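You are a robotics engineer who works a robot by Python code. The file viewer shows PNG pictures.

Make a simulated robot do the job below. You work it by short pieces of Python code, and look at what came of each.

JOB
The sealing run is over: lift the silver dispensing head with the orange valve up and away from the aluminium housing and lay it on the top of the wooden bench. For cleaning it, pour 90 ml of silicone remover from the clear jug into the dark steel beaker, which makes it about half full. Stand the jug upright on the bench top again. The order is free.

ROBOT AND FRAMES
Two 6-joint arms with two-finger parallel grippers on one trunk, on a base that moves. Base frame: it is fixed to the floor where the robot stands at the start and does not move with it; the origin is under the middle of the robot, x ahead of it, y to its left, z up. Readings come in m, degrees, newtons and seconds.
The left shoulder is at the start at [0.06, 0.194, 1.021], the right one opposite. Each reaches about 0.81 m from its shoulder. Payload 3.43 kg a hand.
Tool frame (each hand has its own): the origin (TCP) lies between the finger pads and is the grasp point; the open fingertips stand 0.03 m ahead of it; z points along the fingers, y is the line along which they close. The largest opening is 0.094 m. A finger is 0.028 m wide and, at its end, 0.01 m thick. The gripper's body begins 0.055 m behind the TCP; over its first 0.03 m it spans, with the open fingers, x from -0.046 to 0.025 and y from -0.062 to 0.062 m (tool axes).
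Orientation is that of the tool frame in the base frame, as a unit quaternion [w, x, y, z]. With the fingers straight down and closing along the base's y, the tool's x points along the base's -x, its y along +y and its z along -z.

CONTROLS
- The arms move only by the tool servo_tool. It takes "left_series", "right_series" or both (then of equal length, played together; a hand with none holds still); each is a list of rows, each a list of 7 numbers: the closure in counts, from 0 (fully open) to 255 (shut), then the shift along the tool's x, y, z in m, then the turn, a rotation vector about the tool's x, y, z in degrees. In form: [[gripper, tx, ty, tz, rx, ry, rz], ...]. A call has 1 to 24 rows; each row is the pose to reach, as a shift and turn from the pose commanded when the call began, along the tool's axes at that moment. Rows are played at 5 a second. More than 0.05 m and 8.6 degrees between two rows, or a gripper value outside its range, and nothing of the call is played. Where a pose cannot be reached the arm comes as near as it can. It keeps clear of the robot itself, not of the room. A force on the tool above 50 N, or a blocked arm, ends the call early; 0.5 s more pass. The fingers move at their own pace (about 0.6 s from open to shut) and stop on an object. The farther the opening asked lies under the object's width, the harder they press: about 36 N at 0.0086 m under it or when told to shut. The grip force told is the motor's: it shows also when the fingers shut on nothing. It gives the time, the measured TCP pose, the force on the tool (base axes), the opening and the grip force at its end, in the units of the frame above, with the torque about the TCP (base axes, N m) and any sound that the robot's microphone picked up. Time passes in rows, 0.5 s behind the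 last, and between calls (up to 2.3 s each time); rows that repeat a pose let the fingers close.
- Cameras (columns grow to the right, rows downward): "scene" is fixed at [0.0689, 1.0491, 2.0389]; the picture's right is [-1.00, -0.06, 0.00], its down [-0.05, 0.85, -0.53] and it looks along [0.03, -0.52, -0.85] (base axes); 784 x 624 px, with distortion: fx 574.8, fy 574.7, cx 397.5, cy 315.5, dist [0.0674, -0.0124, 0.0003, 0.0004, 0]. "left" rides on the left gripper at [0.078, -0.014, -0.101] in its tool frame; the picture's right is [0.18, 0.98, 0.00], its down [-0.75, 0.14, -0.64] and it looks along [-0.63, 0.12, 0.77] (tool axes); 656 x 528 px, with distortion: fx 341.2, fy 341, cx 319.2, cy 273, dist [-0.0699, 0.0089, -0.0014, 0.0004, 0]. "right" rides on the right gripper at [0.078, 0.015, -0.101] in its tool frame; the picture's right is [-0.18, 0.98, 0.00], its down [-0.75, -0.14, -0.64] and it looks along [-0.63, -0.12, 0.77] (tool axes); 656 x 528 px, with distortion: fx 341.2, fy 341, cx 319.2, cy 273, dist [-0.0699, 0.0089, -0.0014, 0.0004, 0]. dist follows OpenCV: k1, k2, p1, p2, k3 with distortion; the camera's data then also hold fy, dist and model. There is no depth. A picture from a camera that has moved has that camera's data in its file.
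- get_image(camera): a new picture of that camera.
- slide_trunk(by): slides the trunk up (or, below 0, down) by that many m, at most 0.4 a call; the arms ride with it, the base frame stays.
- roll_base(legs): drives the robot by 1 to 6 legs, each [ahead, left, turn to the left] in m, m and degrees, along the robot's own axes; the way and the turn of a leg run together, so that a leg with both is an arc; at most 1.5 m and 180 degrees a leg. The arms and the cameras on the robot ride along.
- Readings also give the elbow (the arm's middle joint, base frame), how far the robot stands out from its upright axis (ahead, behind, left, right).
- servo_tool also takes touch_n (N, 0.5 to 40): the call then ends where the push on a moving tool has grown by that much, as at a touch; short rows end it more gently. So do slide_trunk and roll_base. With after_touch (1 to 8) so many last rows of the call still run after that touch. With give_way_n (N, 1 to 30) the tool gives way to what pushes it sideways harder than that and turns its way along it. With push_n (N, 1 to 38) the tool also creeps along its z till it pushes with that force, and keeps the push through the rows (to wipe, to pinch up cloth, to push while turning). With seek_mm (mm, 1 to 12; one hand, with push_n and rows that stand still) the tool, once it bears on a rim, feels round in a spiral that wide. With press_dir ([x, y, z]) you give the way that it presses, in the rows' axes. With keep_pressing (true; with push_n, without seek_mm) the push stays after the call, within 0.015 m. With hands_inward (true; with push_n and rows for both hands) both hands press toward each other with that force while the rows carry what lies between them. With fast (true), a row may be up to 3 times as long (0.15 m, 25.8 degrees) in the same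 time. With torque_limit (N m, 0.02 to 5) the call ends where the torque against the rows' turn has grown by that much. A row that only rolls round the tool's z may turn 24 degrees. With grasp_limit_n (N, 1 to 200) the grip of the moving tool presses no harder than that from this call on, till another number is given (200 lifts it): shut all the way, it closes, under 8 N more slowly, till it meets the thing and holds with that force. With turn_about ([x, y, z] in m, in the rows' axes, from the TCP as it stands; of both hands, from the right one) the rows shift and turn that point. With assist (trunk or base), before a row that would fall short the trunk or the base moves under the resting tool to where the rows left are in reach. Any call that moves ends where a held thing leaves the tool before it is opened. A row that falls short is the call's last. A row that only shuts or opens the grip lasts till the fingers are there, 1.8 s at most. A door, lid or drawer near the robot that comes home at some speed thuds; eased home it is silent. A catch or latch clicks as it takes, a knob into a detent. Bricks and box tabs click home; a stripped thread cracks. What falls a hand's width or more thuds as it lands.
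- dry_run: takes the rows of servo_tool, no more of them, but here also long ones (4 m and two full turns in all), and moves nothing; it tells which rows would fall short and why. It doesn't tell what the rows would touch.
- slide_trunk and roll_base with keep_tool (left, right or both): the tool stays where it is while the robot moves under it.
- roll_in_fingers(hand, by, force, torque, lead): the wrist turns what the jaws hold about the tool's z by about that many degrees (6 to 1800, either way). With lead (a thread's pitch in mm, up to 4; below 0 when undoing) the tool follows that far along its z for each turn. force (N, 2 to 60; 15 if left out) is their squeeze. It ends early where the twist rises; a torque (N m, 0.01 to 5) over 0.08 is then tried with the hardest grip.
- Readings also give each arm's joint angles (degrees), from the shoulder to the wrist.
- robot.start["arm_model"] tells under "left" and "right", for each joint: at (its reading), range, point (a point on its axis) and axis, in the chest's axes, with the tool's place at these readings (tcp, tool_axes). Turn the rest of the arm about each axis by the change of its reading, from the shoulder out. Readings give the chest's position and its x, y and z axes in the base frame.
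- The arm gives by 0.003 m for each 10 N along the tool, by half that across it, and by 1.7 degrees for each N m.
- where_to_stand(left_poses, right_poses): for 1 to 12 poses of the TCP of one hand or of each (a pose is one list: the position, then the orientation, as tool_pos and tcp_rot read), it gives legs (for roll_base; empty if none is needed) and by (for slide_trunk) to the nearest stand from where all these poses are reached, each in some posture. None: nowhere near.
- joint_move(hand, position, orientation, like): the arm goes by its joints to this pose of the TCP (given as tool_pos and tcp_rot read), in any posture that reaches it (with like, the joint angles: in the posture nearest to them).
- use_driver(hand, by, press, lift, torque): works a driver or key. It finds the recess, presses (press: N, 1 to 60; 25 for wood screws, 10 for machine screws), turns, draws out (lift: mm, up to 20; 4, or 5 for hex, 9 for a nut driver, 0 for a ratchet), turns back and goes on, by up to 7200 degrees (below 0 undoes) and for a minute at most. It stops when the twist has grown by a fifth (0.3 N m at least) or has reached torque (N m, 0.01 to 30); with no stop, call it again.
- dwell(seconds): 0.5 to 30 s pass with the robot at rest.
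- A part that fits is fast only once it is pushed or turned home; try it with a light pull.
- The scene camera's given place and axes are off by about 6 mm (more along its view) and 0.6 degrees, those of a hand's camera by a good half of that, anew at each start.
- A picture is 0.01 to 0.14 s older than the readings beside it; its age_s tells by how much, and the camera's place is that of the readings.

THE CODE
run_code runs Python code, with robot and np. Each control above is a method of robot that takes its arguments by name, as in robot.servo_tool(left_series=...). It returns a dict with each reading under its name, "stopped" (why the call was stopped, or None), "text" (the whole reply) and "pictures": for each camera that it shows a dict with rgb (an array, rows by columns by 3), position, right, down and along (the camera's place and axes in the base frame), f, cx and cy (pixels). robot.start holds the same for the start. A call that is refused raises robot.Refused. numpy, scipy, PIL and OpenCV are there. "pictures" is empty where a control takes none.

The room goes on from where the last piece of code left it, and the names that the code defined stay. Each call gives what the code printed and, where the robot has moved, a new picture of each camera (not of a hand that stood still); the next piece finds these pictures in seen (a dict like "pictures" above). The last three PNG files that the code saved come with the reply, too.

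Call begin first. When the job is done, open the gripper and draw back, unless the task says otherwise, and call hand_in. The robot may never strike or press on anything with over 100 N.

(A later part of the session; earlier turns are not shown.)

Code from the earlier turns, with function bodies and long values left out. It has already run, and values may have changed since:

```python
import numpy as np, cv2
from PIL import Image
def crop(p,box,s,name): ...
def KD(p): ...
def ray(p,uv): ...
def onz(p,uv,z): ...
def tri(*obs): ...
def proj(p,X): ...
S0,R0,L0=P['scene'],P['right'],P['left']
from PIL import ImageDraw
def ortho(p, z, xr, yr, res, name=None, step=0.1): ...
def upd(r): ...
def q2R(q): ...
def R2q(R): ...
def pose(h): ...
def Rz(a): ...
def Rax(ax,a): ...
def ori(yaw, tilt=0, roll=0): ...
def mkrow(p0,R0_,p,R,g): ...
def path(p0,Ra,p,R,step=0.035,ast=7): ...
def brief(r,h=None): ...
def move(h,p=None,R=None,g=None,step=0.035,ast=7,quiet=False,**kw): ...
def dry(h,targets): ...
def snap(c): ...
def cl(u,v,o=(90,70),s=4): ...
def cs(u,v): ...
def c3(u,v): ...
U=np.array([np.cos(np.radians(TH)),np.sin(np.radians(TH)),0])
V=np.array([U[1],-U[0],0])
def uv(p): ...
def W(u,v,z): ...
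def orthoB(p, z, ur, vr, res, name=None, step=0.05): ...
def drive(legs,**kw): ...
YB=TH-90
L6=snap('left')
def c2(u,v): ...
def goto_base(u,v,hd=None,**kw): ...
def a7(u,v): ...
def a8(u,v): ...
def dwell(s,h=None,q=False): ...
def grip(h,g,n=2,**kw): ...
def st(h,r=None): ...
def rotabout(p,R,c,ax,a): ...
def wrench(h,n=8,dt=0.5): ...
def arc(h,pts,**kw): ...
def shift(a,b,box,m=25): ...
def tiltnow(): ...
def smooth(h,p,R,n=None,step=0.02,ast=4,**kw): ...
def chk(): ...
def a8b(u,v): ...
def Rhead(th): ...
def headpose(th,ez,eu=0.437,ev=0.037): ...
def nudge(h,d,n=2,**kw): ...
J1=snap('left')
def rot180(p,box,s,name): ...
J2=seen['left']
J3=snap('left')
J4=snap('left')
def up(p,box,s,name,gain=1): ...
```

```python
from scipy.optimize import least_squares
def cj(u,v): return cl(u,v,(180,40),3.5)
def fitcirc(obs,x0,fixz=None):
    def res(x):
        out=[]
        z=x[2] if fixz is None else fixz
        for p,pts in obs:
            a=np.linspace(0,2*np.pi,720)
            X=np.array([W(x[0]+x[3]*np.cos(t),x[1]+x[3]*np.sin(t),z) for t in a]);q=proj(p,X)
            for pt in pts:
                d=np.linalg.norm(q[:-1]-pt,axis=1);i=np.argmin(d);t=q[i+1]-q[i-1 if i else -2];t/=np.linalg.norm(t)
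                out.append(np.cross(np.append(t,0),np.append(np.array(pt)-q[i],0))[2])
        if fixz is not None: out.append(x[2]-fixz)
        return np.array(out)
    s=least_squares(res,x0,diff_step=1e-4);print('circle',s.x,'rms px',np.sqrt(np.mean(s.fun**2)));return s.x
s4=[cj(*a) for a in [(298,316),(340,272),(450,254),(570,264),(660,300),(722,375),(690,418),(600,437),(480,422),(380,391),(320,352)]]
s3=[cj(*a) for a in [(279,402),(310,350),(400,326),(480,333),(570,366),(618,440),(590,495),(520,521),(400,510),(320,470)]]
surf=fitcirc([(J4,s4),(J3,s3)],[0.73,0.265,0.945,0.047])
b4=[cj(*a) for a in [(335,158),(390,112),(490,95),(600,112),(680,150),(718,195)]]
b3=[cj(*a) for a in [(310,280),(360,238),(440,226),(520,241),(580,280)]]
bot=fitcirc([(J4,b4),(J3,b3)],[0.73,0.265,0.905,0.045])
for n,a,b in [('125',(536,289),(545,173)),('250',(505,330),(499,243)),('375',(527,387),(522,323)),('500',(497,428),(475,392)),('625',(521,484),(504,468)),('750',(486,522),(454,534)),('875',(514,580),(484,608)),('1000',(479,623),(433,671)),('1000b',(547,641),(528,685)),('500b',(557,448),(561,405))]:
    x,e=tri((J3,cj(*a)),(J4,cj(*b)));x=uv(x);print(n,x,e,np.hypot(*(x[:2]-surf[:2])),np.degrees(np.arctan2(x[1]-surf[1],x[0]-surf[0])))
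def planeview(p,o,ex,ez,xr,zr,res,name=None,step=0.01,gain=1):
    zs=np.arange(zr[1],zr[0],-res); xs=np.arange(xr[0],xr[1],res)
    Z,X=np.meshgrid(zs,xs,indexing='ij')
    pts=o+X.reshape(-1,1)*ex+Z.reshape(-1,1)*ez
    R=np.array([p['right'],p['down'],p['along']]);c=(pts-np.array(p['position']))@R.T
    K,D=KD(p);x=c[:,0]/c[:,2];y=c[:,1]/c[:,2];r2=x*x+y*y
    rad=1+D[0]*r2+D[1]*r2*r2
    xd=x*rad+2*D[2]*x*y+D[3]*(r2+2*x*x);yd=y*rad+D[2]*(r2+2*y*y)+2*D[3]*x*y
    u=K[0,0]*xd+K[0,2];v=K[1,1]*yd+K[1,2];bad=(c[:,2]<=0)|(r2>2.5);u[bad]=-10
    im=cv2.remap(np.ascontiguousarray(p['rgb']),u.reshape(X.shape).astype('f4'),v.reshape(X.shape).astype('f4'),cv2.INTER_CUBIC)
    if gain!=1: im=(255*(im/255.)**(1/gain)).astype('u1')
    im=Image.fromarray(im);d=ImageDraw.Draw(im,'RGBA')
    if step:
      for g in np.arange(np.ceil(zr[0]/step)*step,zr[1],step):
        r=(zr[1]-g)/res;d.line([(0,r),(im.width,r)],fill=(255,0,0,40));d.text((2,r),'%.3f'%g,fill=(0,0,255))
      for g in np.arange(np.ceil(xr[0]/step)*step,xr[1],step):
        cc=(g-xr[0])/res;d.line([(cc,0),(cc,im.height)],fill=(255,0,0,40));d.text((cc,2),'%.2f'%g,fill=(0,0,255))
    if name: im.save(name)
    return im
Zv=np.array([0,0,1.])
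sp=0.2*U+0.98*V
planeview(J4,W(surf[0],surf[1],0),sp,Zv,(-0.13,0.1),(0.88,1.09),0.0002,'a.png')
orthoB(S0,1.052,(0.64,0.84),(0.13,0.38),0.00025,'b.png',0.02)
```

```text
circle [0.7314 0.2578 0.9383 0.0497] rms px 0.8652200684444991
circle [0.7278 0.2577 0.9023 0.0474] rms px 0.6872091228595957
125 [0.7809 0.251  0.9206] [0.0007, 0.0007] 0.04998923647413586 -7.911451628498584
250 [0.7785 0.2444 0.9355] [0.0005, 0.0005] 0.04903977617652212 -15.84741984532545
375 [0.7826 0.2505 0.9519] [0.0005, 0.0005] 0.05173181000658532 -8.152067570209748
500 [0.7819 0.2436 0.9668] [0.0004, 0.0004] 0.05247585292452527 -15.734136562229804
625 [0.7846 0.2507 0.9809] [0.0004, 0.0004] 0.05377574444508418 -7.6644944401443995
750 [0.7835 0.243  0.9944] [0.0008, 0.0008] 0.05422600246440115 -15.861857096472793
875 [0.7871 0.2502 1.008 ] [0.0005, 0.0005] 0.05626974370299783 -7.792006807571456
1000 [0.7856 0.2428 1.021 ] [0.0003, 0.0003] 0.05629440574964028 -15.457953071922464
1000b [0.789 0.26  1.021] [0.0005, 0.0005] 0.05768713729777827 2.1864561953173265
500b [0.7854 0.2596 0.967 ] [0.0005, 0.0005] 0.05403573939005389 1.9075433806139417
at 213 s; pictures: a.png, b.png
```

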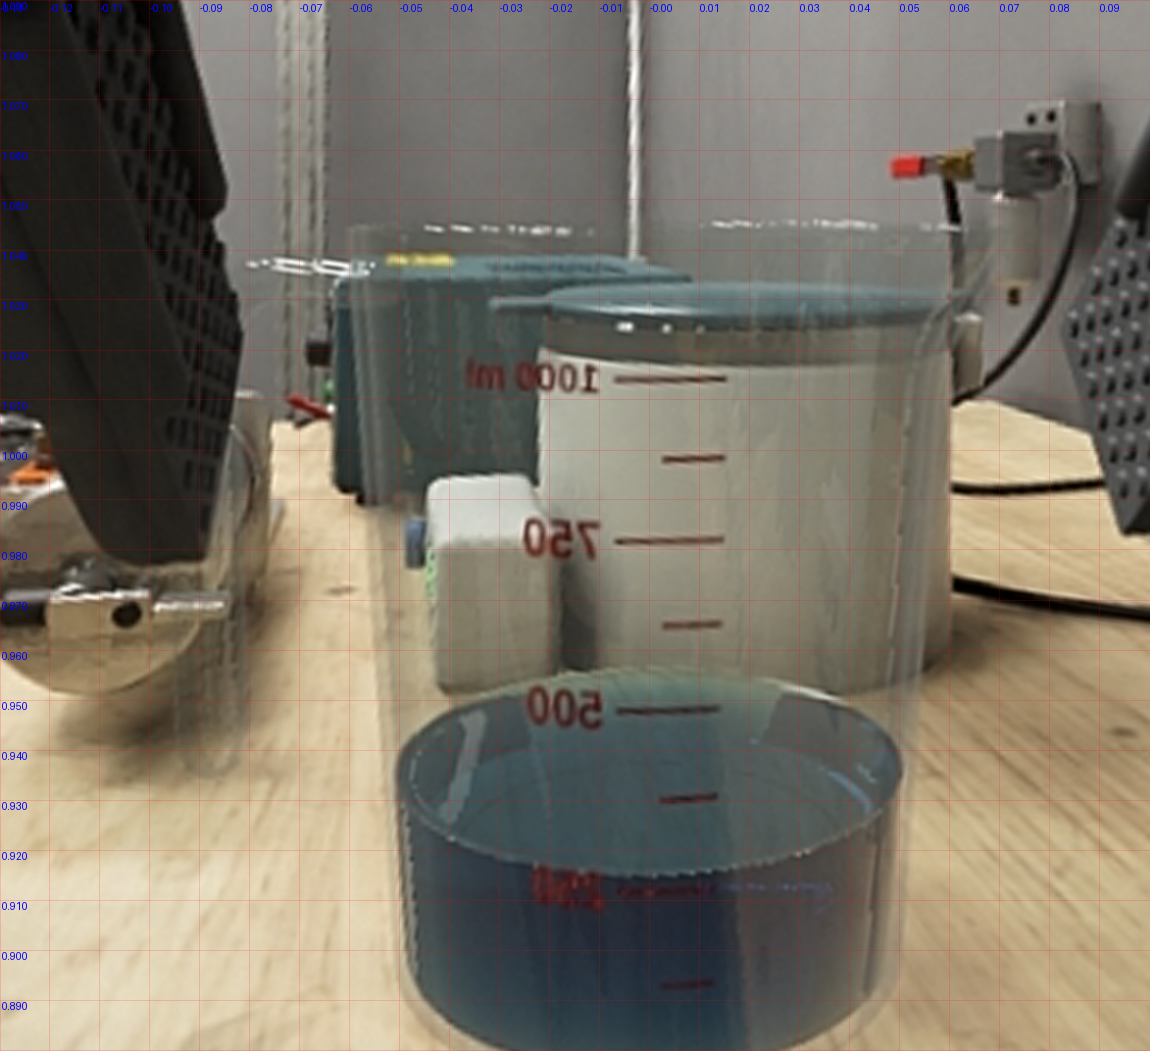

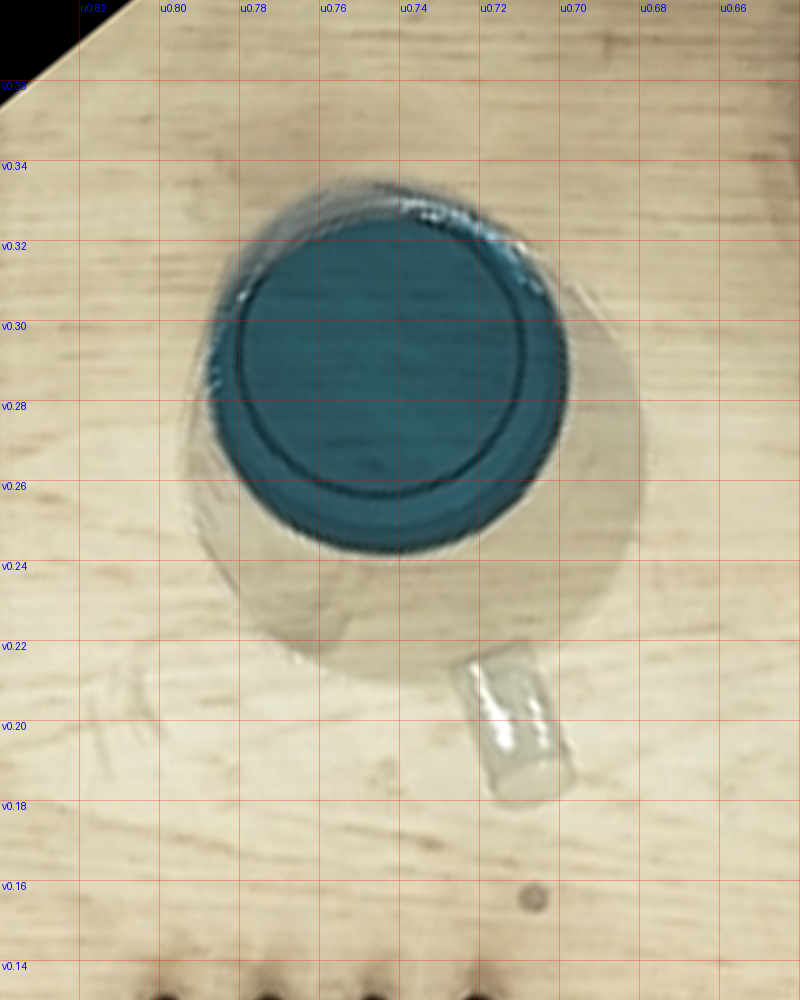

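```python
CAM={'left':np.array([0.078,-0.014,-0.101]),'right':np.array([0.078,0.015,-0.101])}
def campose(h,cpos,R): return np.array(cpos)-R@CAM[h],R
r=move('left',W(0.92,0.18,1.12),ori(YB-70,25),quiet=True)
t1=campose('left',W(0.935,0.10,1.19),ori(YB-80,-12))
t2=campose('left',W(0.99,0.09,1.13),ori(YB-80,5))
print(uv(t1[0]),uv(t2[0]))
dry('left',[t1,t2])
r=move('left',*t1);B1=snap('left')
r=move('left',*t2);B2=snap('left')
def bright(p,box,s,name,g=2.2):
    a=p['rgb'][box[1]:box[3],box[0]:box[2]];a=(255*(a/255.)**(1/g)).astype('u1')
    im=Image.fromarray(a);im.resize((int(im.width*s),int(im.height*s)),Image.LANCZOS).save(name)
for p,n in ((B1,'a.png'),(B2,'b.png')):
    c=proj(p,W(0.935,0.10,0.96))[0];print(c);bx=(int(c[0])-90,max(0,int(c[1])-90),int(c[0])+90,max(0,int(c[1])-90)+180);print(bx);bright(p,bx,5,n,1.8)
```

```text
[0.883  0.1234 1.075 ] [0.9072 0.1188 1.0362]
every row is in reach
left pos [-0.1978, 0.8091, 1.075] q [-0.102, 0.223, 0.969, 0.024] F [0.2, 0.1, 0.3] T [0.01, 0.0, -0.03] open 0.094 gf 0.0 J [-21.5, 39.6, 0.0, 61.8, -28.7, 93.0, -56.5]
  t 215.9 stopped None | ["left joints allow a turn about the tool's z of: [110.0, -220.0]", 'robot x, y, heading: [-0.3994, 0.3002, 54.3]', 'chest position: [-0.3998, 0.3026, 1.0221]']
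left pos [-0.2216, 0.8237, 1.0363] q [0.042, 0.215, 0.976, -0.01] F [-1.1, 0.2, -0.3] T [-0.02, 0.0, -0.03] open 0.094 gf 0.1 J [-11.3, 31.7, 0.0, 76.8, -15.6, 74.1, -63.6]
  t 217.7 stopped None | ["left joints allow a turn about the tool's z of: [100.0, -230.0]", 'robot x, y, heading: [-0.3994, 0.3002, 54.3]', 'chest position: [-0.4003, 0.3031, 1.0218]']
[306.5409  90.7691]
(216, 0, 396, 180)
[302.4695 101.0941]
(212, 11, 392, 191)
at 218 s; pictures: scene, left, a.png, b.png
```

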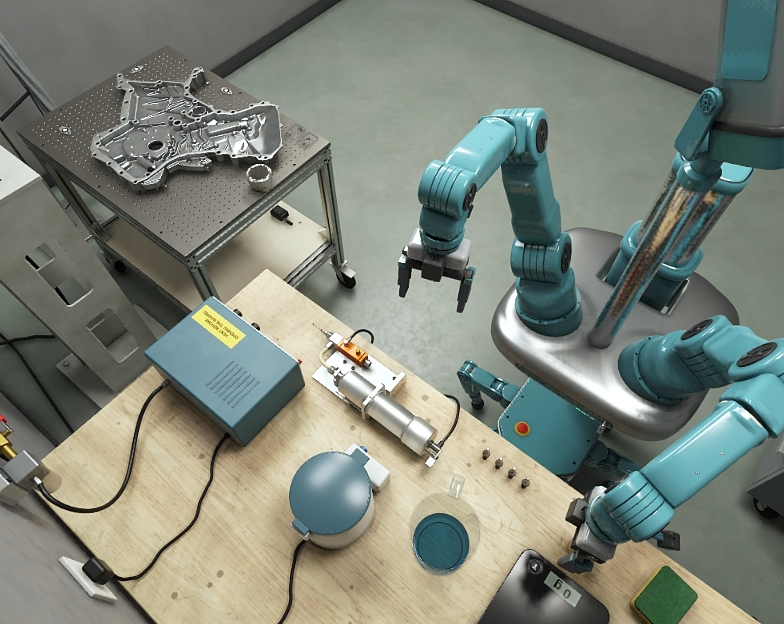

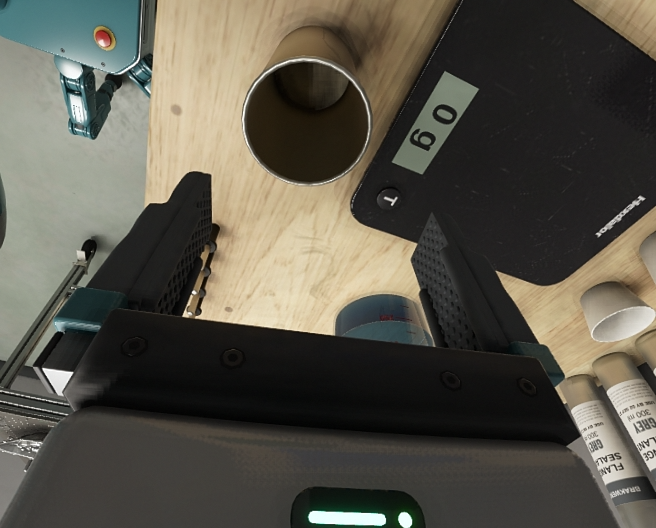

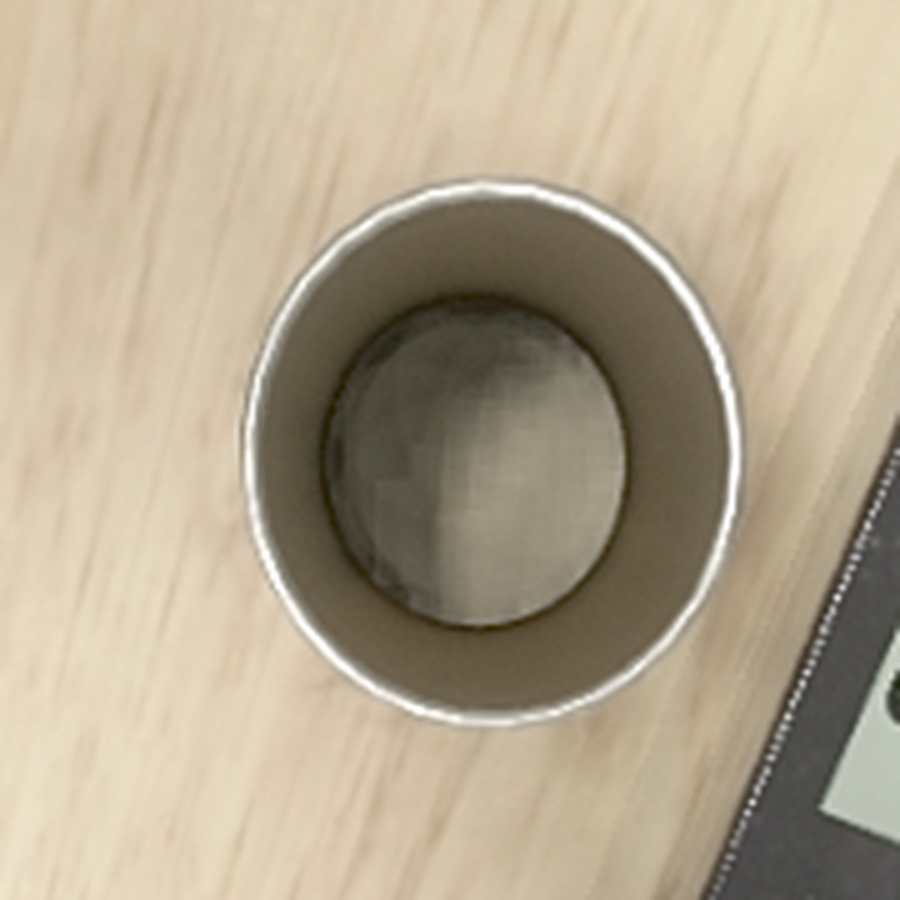

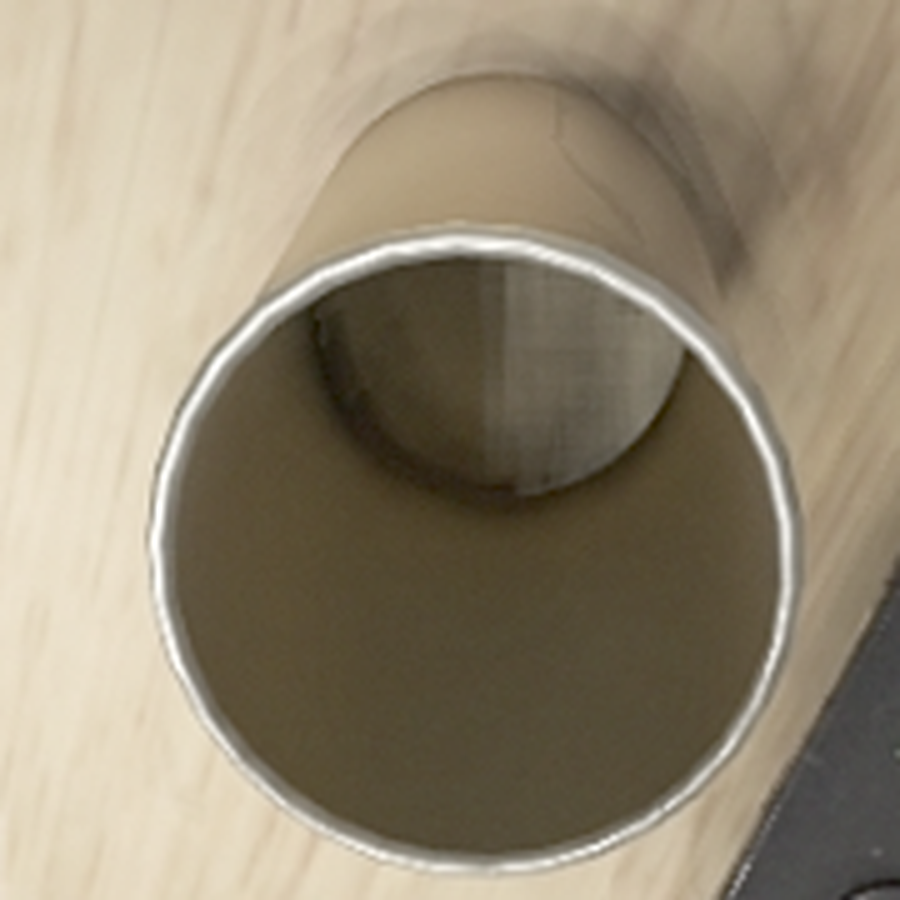

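```python
def ridge(p,x0,w=4,n=48,mode='bright'):
    g=cv2.cvtColor(p['rgb'],cv2.COLOR_RGB2GRAY).astype('f4')
    from scipy.ndimage import map_coordinates
    a=np.linspace(0,2*np.pi,n,endpoint=False)
    q=proj(p,np.array([W(x0[0]+x0[3]*np.cos(t),x0[1]+x0[3]*np.sin(t),x0[2]) for t in a]));c=q.mean(0);out=[]
    for pt in q:
        d=(pt-c)/np.linalg.norm(pt-c);s=np.arange(-w,w+.01,0.1);xy=pt+s[:,None]*d
        if xy.min()<1: continue
        v=map_coordinates(g,[xy[:,1],xy[:,0]],order=3)
        out.append(xy[np.argmax(v) if mode=='bright' else np.argmin(v)])
    return out
cb1=lambda u,v: cl(u,v,(216,0),5); cb2=lambda u,v: cl(u,v,(212,11),5)
r1=[cb1(*a) for a in [(490,187),(650,248),(735,450),(670,640),(495,721),(310,635),(250,450),(320,262)]]
r2=[cb2(*a) for a in [(465,240),(680,325),(787,550),(700,780),(480,864),(240,760),(158,550),(250,332)]]
rj=[(324,134),(356,157),(328,178),(292,153)]
rim=fitcirc([(B1,r1),(B2,r2),(J1,rj)],[0.935,0.10,0.99,0.027])
for it in range(2):
    rim=fitcirc([(B1,ridge(B1,rim,2)),(B2,ridge(B2,rim,2)),(J1,rj)],rim)
f1=[cb1(*a) for a in [(470,296),(580,340),(628,460),(590,575),(480,629),(365,580),(323,460),(365,342)]]
f2=[cb2(*a) for a in [(312,330),(345,425),(420,482),(510,499),(600,472),(660,420),(686,360)]]
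flo=fitcirc([(B1,f1),(B2,f2)],[0.935,0.10,0.905,0.023])
ri1=[cb1(*a) for a in [(490,198),(726,450),(495,713),(260,450)]]
ri2=[cb2(*a) for a in [(465,255),(777,550),(480,852),(175,550)]]
rin=fitcirc([(B1,ri1),(B2,ri2)],rim,fixz=rim[2])
print('vol',np.pi*(rim[2]-flo[2])*(rin[3]**2+rin[3]*flo[3]+flo[3]**2)/3*1e6)
x,e=tri((B2,(388,199)),(J2,(280,54)),(L6,c2(893,317)));print('T',uv(x),e)
orthoB(J2,0.916,(0.8,1.1),(0.12,0.5),0.0004,'a.png',0.02)
```

```text
circle [0.9347 0.1036 0.9888 0.0258] rms px 0.8122634566904052
circle [0.9348 0.1035 0.9898 0.0257] rms px 0.7140847124425546
circle [0.9348 0.1035 0.9899 0.0257] rms px 0.7513889440603378
circle [0.9349 0.1031 0.9033 0.0232] rms px 0.6681768453362261
circle [0.9352 0.1036 0.9899 0.0246] rms px 0.6676094840434209
vol 155.0799046234961
T [0.8816 0.1827 0.9194] [0.0018, 0.0017, 0.0014]
at 218 s; pictures: a.png
```

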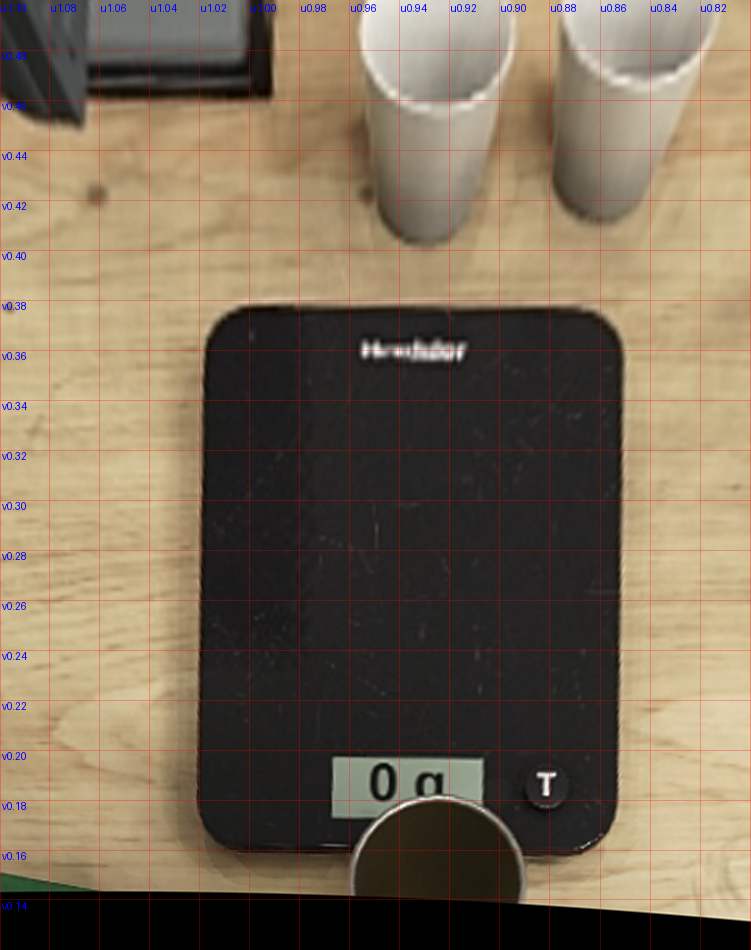

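```python
BK0=np.array([0.935,0.1035])
RB=ori(YB,30)
dry('left',[(W(0.93,0.08,1.10),ori(YB-40,15)),(W(0.935,0.06,1.05),RB),(W(*BK0,0.965),RB),(W(0.925,0.265,1.02),RB),(W(0.925,0.265,0.98),RB)])
r=move('left',W(0.92,0.10,1.09),quiet=True)
r=move('left',W(0.935,0.07,1.07),RB,quiet=True)
r=move('left',W(*BK0,0.965)-0.06*RB[:,2],RB,step=0.02,quiet=True)
r=move('left',W(*BK0,0.965),RB,step=0.008,touch_n=3);st('left',r)
```

```text
every row is in reach
left pos [-0.2556, 0.8269, 0.9663] q [0.231, -0.443, 0.858, 0.12] F [-0.7, 0.4, -0.2] T [0.0, 0.01, -0.03] open 0.094 gf 0.2 J [-8.0, 18.4, 0.0, 118.5, -58.8, 25.5, 53.2]
  t 225.7 stopped None | ["left joints allow a turn about the tool's z of: [220.0, -120.0]", 'robot x, y, heading: [-0.3993, 0.3002, 54.3]', 'chest position: [-0.3999, 0.3031, 1.0219]']
uvz [0.9384 0.1018 0.9663] F [-0.7, 0.4, -0.2] T [0.0, 0.01, -0.03] open 0.094 gf 0.2 None []
at 226 s; pictures: scene, left
```

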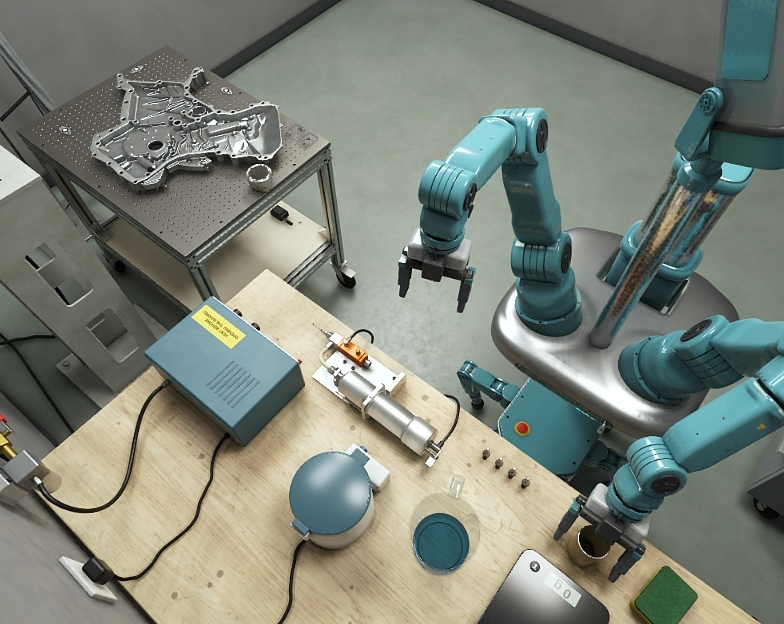

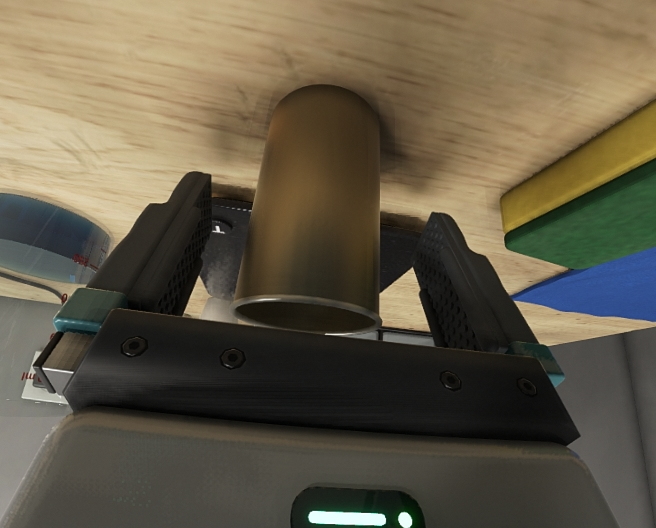

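```python
r=move('left',W(*BK0,0.965),RB,step=0.002,quiet=True);st('left',r)
r=grip('left',170,7,grasp_limit_n=15);st('left',r)
pB,RBm=pose('left');BG=snap('left')
r=move('left',pB+[0,0,0.015],step=0.004,quiet=True);wrench('left',3)
```

```text
uvz [0.9348 0.1055 0.9647] F [0.3, 0.1, -0.3] T [-0.01, -0.04, 0.03] open 0.094 gf 0.0 None []
left pos [-0.2506, 0.8277, 0.9643] q [0.23, -0.444, 0.858, 0.117] F [0.4, 0.0, 0.5] T [0.01, -0.02, 0.01] open 0.0551 gf 13.1 J [-8.3, 19.2, 0.0, 117.7, -58.1, 25.6, 53.0]
  t 230.8 stopped None | ["left joints allow a turn about the tool's z of: [220.0, -120.0]", 'robot x, y, heading: [-0.3993, 0.3002, 54.3]', 'chest position: [-0.4, 0.303, 1.0219]']
uvz [0.9348 0.1054 0.9643] F [0.06, 0.08, -0.1] T [0.01, -0.02, 0.01] open 0.0551 gf 13.1 None []
F uvz [ 0.0496  0.1447 -0.6767] T uvz [ 0.0101 -0.0031  0.0067] sd [0.0072 0.0102 0.0125] open 0.0551 13.3 uvz [0.9343 0.1015 0.9808]
at 233 s; pictures: scene, left
```

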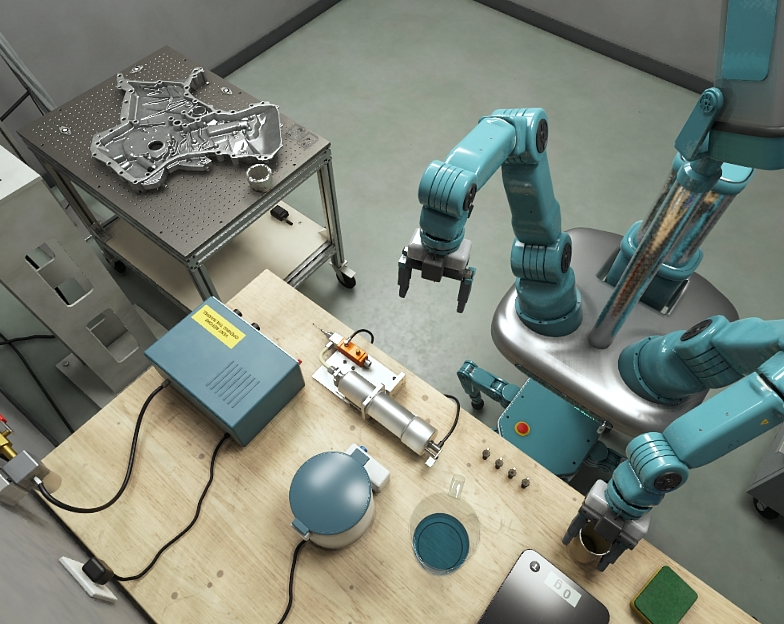

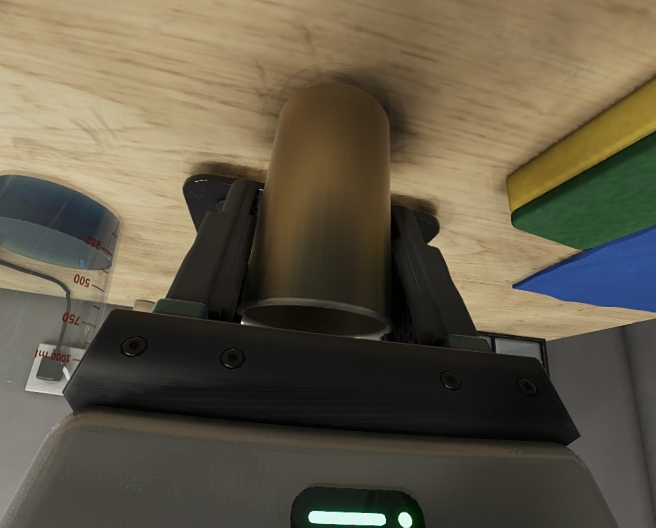

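```python
r=smooth('left',W(0.935,0.11,1.015),RBm,step=0.015)
r=smooth('left',W(0.925,0.265,1.012),RBm,step=0.02)
r=smooth('left',W(0.925,0.265,0.99),RBm,step=0.008)
r=move('left',W(0.925,0.265,0.973),RBm,step=0.001,touch_n=1.5,quiet=True);st('left',r)
wrench('left',3)
```

```text
uvz [0.9348 0.1126 1.0137] F [-0.2, 0.1, 0.0] T [-0.01, 0.01, -0.01] open 0.0551 gf 13.8 None []
uvz [0.9253 0.2638 1.0123] F [-0.1, -0.1, -1.5] T [-0.03, 0.01, 0.01] open 0.0551 gf 13.9 None []
uvz [0.9255 0.2662 0.9922] F [0.1, 0.2, 0.1] T [-0.01, 0.0, -0.03] open 0.0551 gf 13.4 None []
left pos [-0.15, 0.952, 0.9819] q [0.229, -0.444, 0.858, 0.118] F [-0.4, -0.8, -0.1] T [-0.04, -0.03, 0.03] open 0.0551 gf 13.7 J [-7.5, 43.9, 0.0, 70.4, -33.1, 41.4, 22.9]
  t 241.7 stopped stopped in row 11 (left hand): the force on the tool changed by as much as was asked; the commanded pose now lies on the row's line, as far along as the tool got | ["left joints allow a turn about the tool's z of: [190.0, -150.0]", 'robot x, y, heading: [-0.3994, 0.3002, 54.3]', 'chest position: [-0.3999, 0.3029, 1.0219]', "stopped in row 11 (left hand): the force on the tool changed by as much as was asked; the commanded pose now lies on the row's line, as far along as the tool got"]
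uvz [0.9247 0.2649 0.9819] F [-0.4, -0.8, -0.1] T [-0.04, -0.03, 0.03] open 0.0551 gf 13.7 stopped in row 11 (left hand): the force on the tool changed by as much as was asked; the commanded pose now lies on the row's line, as far along as the tool got ["stopped in row 11 (left hand): the force on the tool changed by as much as was asked; the commanded pose now lies on the row's line, as far along as the tool got"]
F uvz [-0.0116 -0.143   0.1133] T uvz [-0.0015 -0.0194 -0.0033] sd [0.0171 0.0114 0.0094] open 0.0551 14.0 uvz [0.9249 0.2649 0.9819]
at 243 s; pictures: scene, left
```

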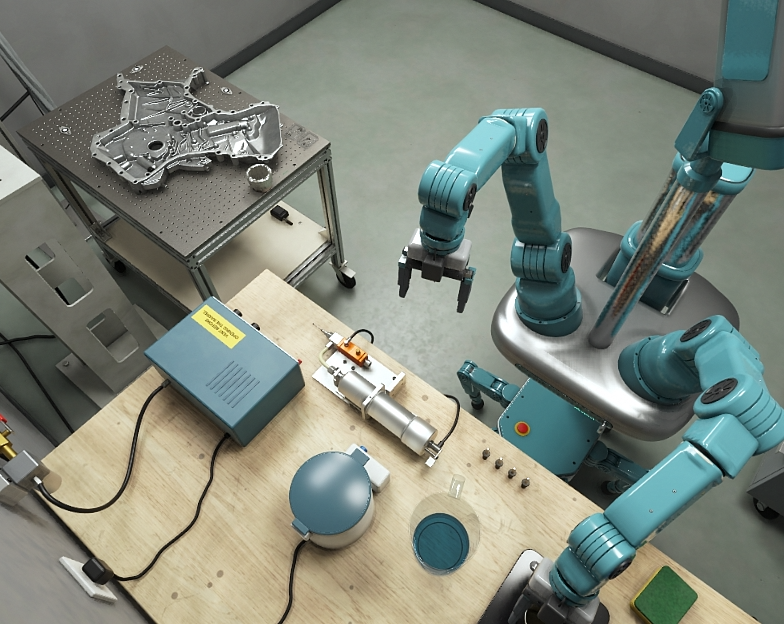

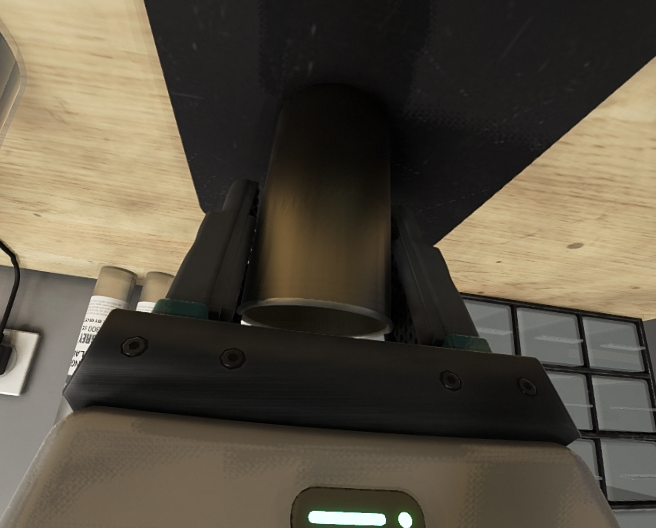

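```python
pBs=pose('left')[0]
r=grip('left',0,4)
r=move('left',pBs-0.08*RB[:,2],step=0.015,quiet=True)
r=move('left',*campose('left',W(1.0,0.06,1.14),ori(YB-25,22)),quiet=True)
B3=snap('left');crop(B3,(180,30,480,330),3,'a.png')
JH=19.5
hd=np.sin(np.radians(JH))*U+np.cos(np.radians(JH))*V
JC=W(0.7305,0.258,0)
RJ=ori(YB+JH,32)
pJ=JC-0.089*hd+[0,0,0.995];print(uv(pJ))
dry('right',[(pJ-0.12*RJ[:,2],RJ),(pJ,RJ)])
```

```text
left pos [-0.1503, 0.9521, 0.9818] q [0.234, -0.445, 0.857, 0.116] F [0.1, 0.0, 0.1] T [0.0, 0.01, -0.02] open 0.0941 gf 0.1 J [-7.3, 43.6, 0.0, 70.9, -32.8, 40.7, 22.8]
  t 244.4 stopped None | ["left joints allow a turn about the tool's z of: [190.0, -150.0]", 'robot x, y, heading: [-0.3993, 0.3002, 54.3]', 'chest position: [-0.3999, 0.303, 1.0219]']
[0.7008 0.1741 0.995 ]
every row is in reach
at 247 s; pictures: scene, left, a.png
```

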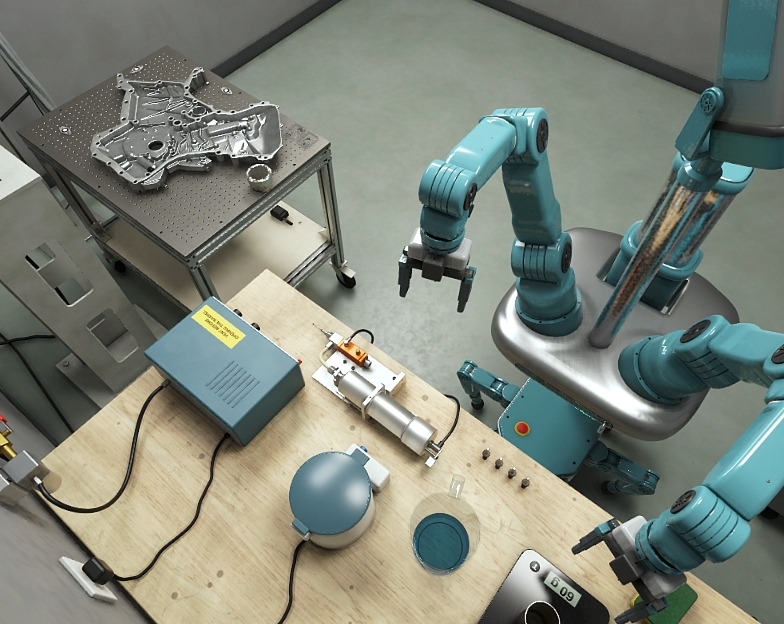

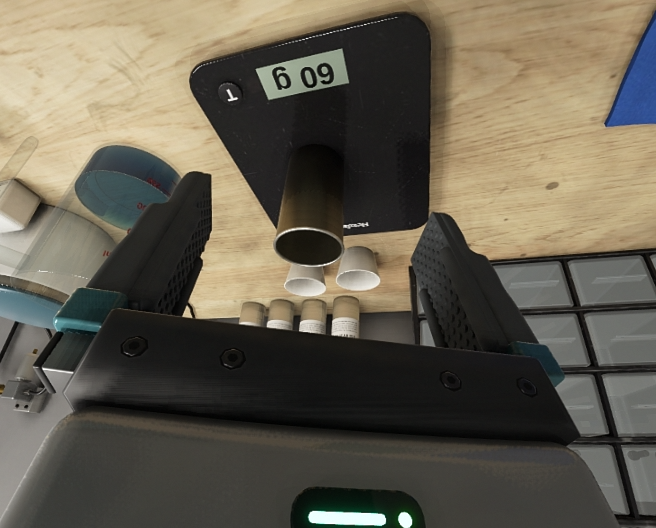

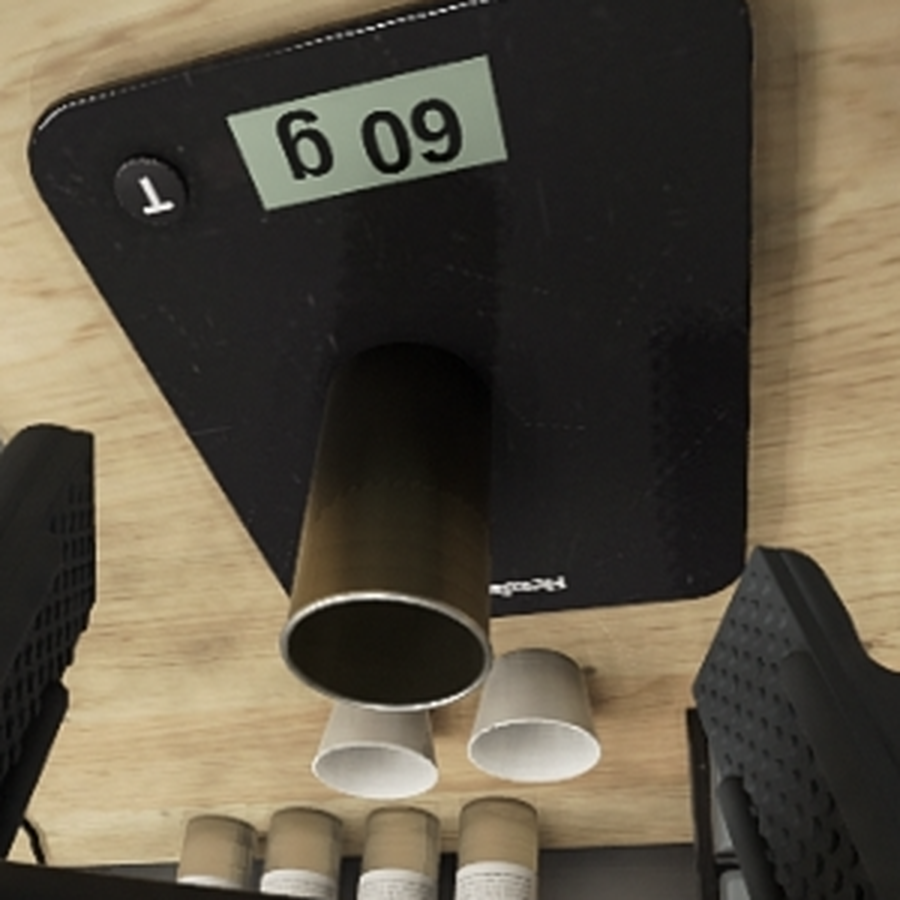

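```python
t1=campose('left',W(0.85,0.22,1.22),ori(YB-70,10));t2=campose('left',W(0.74,0.10,1.22),ori(YB-10,15))
print(uv(t1[0]),uv(t2[0]),uv(pose('right')[0]))
dry('left',[t1,t2])
r=move('left',pose('left')[0]+[0,0,0.05],quiet=True)
r=move('left',*t1,quiet=True);J5=snap('left')
r=move('left',*t2,quiet=True);J6=snap('left')
for p,n in ((J5,'a.png'),(J6,'b.png')):
    im=orthoB(p,1.044,(0.64,0.84),(0.14,0.37),0.00022,None,0)
    a=np.array(im).astype('f4');m=cv2.GaussianBlur(a,(0,0),25);a=np.clip(128+(a-m)*3.0+(m-128)*0.4,0,255).astype('u1')
    im=Image.fromarray(a);d=ImageDraw.Draw(im,'RGBA')
    for g in np.arange(0.14,0.371,0.02): y=(0.37-g)/0.00022;d.line([(0,y),(im.width,y)],fill=(255,0,0,50));d.text((2,y),'v%.2f'%g,fill=(0,0,255))
    for g in np.arange(0.64,0.841,0.02): x=(0.84-g)/0.00022;d.line([(x,0),(x,im.height)],fill=(255,0,0,50));d.text((x,2),'u%.2f'%g,fill=(0,0,255))
    im.save(n)
```

```text
[0.7661 0.2654 1.1341] [0.7362 0.2024 1.1426] [ 0.4977 -0.014   1.2206]
left hand would fall short: row 1, 2 (row 1: the arm is stretched; short by 0.102 m and 20.0 degrees; the last pose is in reach with the trunk moved by 0.05 m; with assist the robot looks for a place from which the rows are in reach)
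at 253 s; pictures: scene, left, a.png, b.png
```

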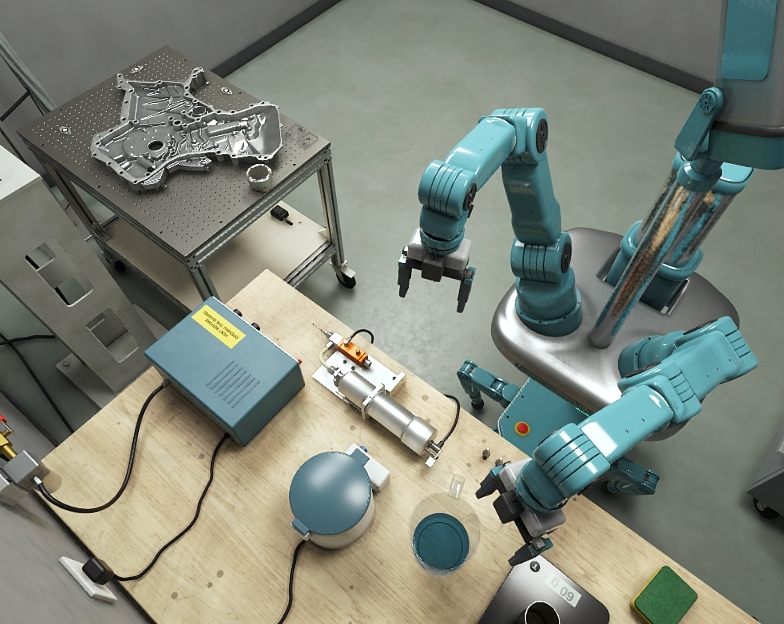

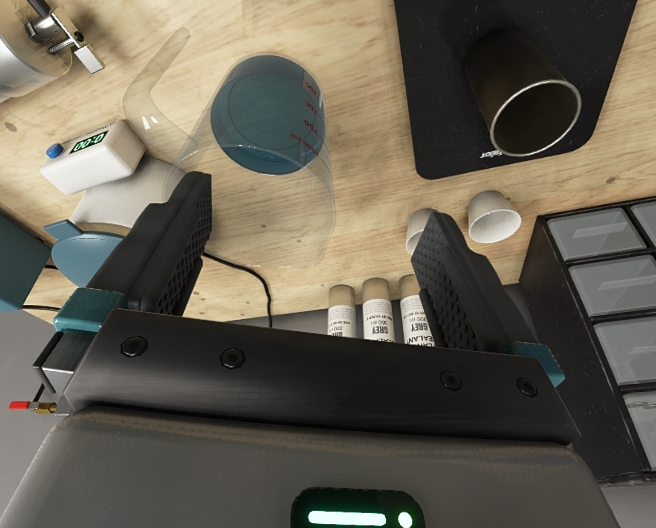

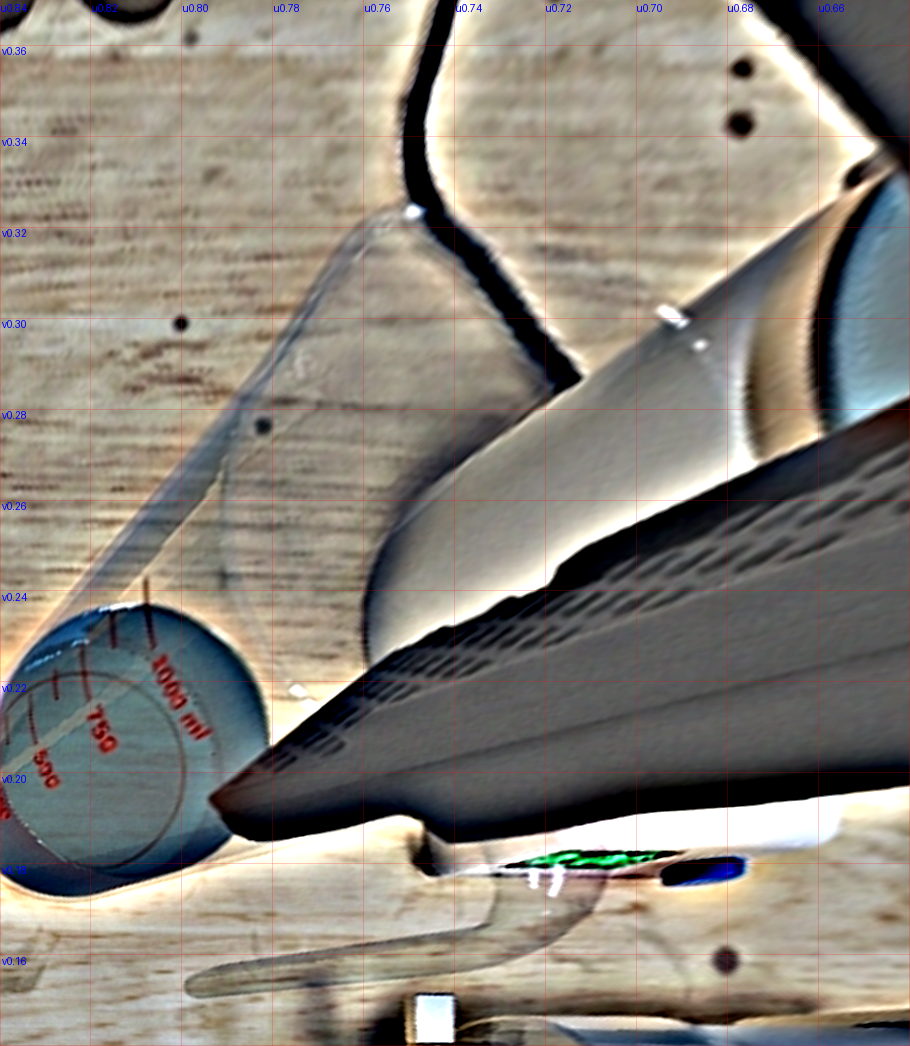

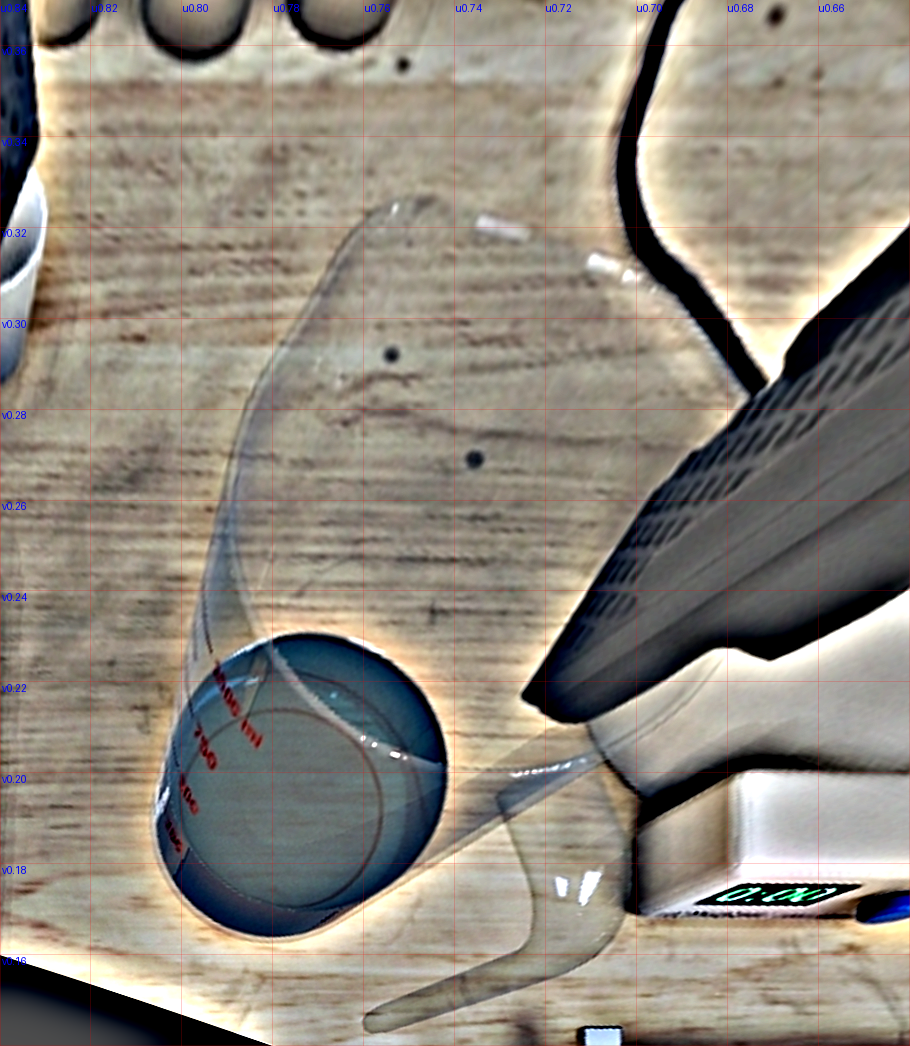

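```python
pa=proj(J5,W(0.798,0.153,1.044))[0];pb=proj(J6,W(0.7585,0.145,1.044))[0]
x,e=tri((J5,pa),(J6,pb),(J4,cj(143,297)),(J3,cj(133,335)));hb=uv(x);print('handle bottom',hb,e,np.degrees(np.arctan2(0.7305-hb[0],0.258-hb[1])),np.hypot(0.7305-hb[0],0.258-hb[1]))
def ok(h,targets):
    t=dry(h,targets)['text'];return 'every row is in reach' in t
tl=campose('left',W(1.03,0.05,1.15),ori(YB-35,28))
if ok('left',[(W(0.9,0.12,1.14),tl[1]),tl]):
    move('left',W(0.9,0.12,1.14),tl[1],quiet=True);move('left',*tl,quiet=True)
print(uv(pose('left')[0]))
# lip in tool frame
JH=18.8
hd=np.sin(np.radians(JH))*U+np.cos(np.radians(JH))*V
RJ=ori(YB+JH,32);pJ=JC-0.089*hd+[0,0,0.995]
LIPt=RJ.T@(JC+0.069*hd+[0,0,1.044]-pJ);print(LIPt)
def jugpose(lip,head,th):
    R=ori(YB+head,32-th);return np.array(lip)-R@LIPt,R
for head in (50,70,90):
    print(head,uv(jugpose(W(0.915,0.265,1.02),head,80)[0]))
    dry('right',[(pJ,RJ),(pJ+[0,0,0.08],RJ),jugpose(W(0.88,0.265,1.10),head,0),jugpose(W(0.90,0.265,1.06),head,40),jugpose(W(0.915,0.265,1.025),head,60),jugpose(W(0.915,0.265,1.02),head,72),jugpose(W(0.915,0.265,1.02),head,82)])
```

```text
handle bottom [0.7037 0.169  0.9311] [0.001, 0.0004, 0.0017, 0.0004] 16.74766414575831 0.09294861419575495
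every row is in reach
[0.9722 0.1525 1.093 ]
[-0.16   -0.      0.0422]
50 [0.857  0.2163 1.1671]
right hand would fall short: row 4, 5, 6, 7 (row 4: the arm is stretched; short by 0.031 m and 16.0 degrees; no clear posture reaches the last pose from here; with assist the robot looks for a place from which the rows are in reach)
70 [0.8439 0.2391 1.1671]
right hand would fall short: row 4, 5, 6, 7 (row 4: the arm is stretched; short by 0.054 m and 29.0 degrees; no clear posture reaches the last pose from here; with assist the robot looks for a place from which the rows are in reach)
90 [0.8393 0.265  1.1671]
right hand would fall short: row 3, 4, 5, 6, 7 (row 3: the arm is stretched; short by 0.024 m and 17.0 degrees; no clear posture reaches the last pose from here; it does with the base 0.318 m ahead and 0.318 to the left; with assist the robot looks for a place from which the rows are in reach)
at 255 s; pictures: scene, left
```

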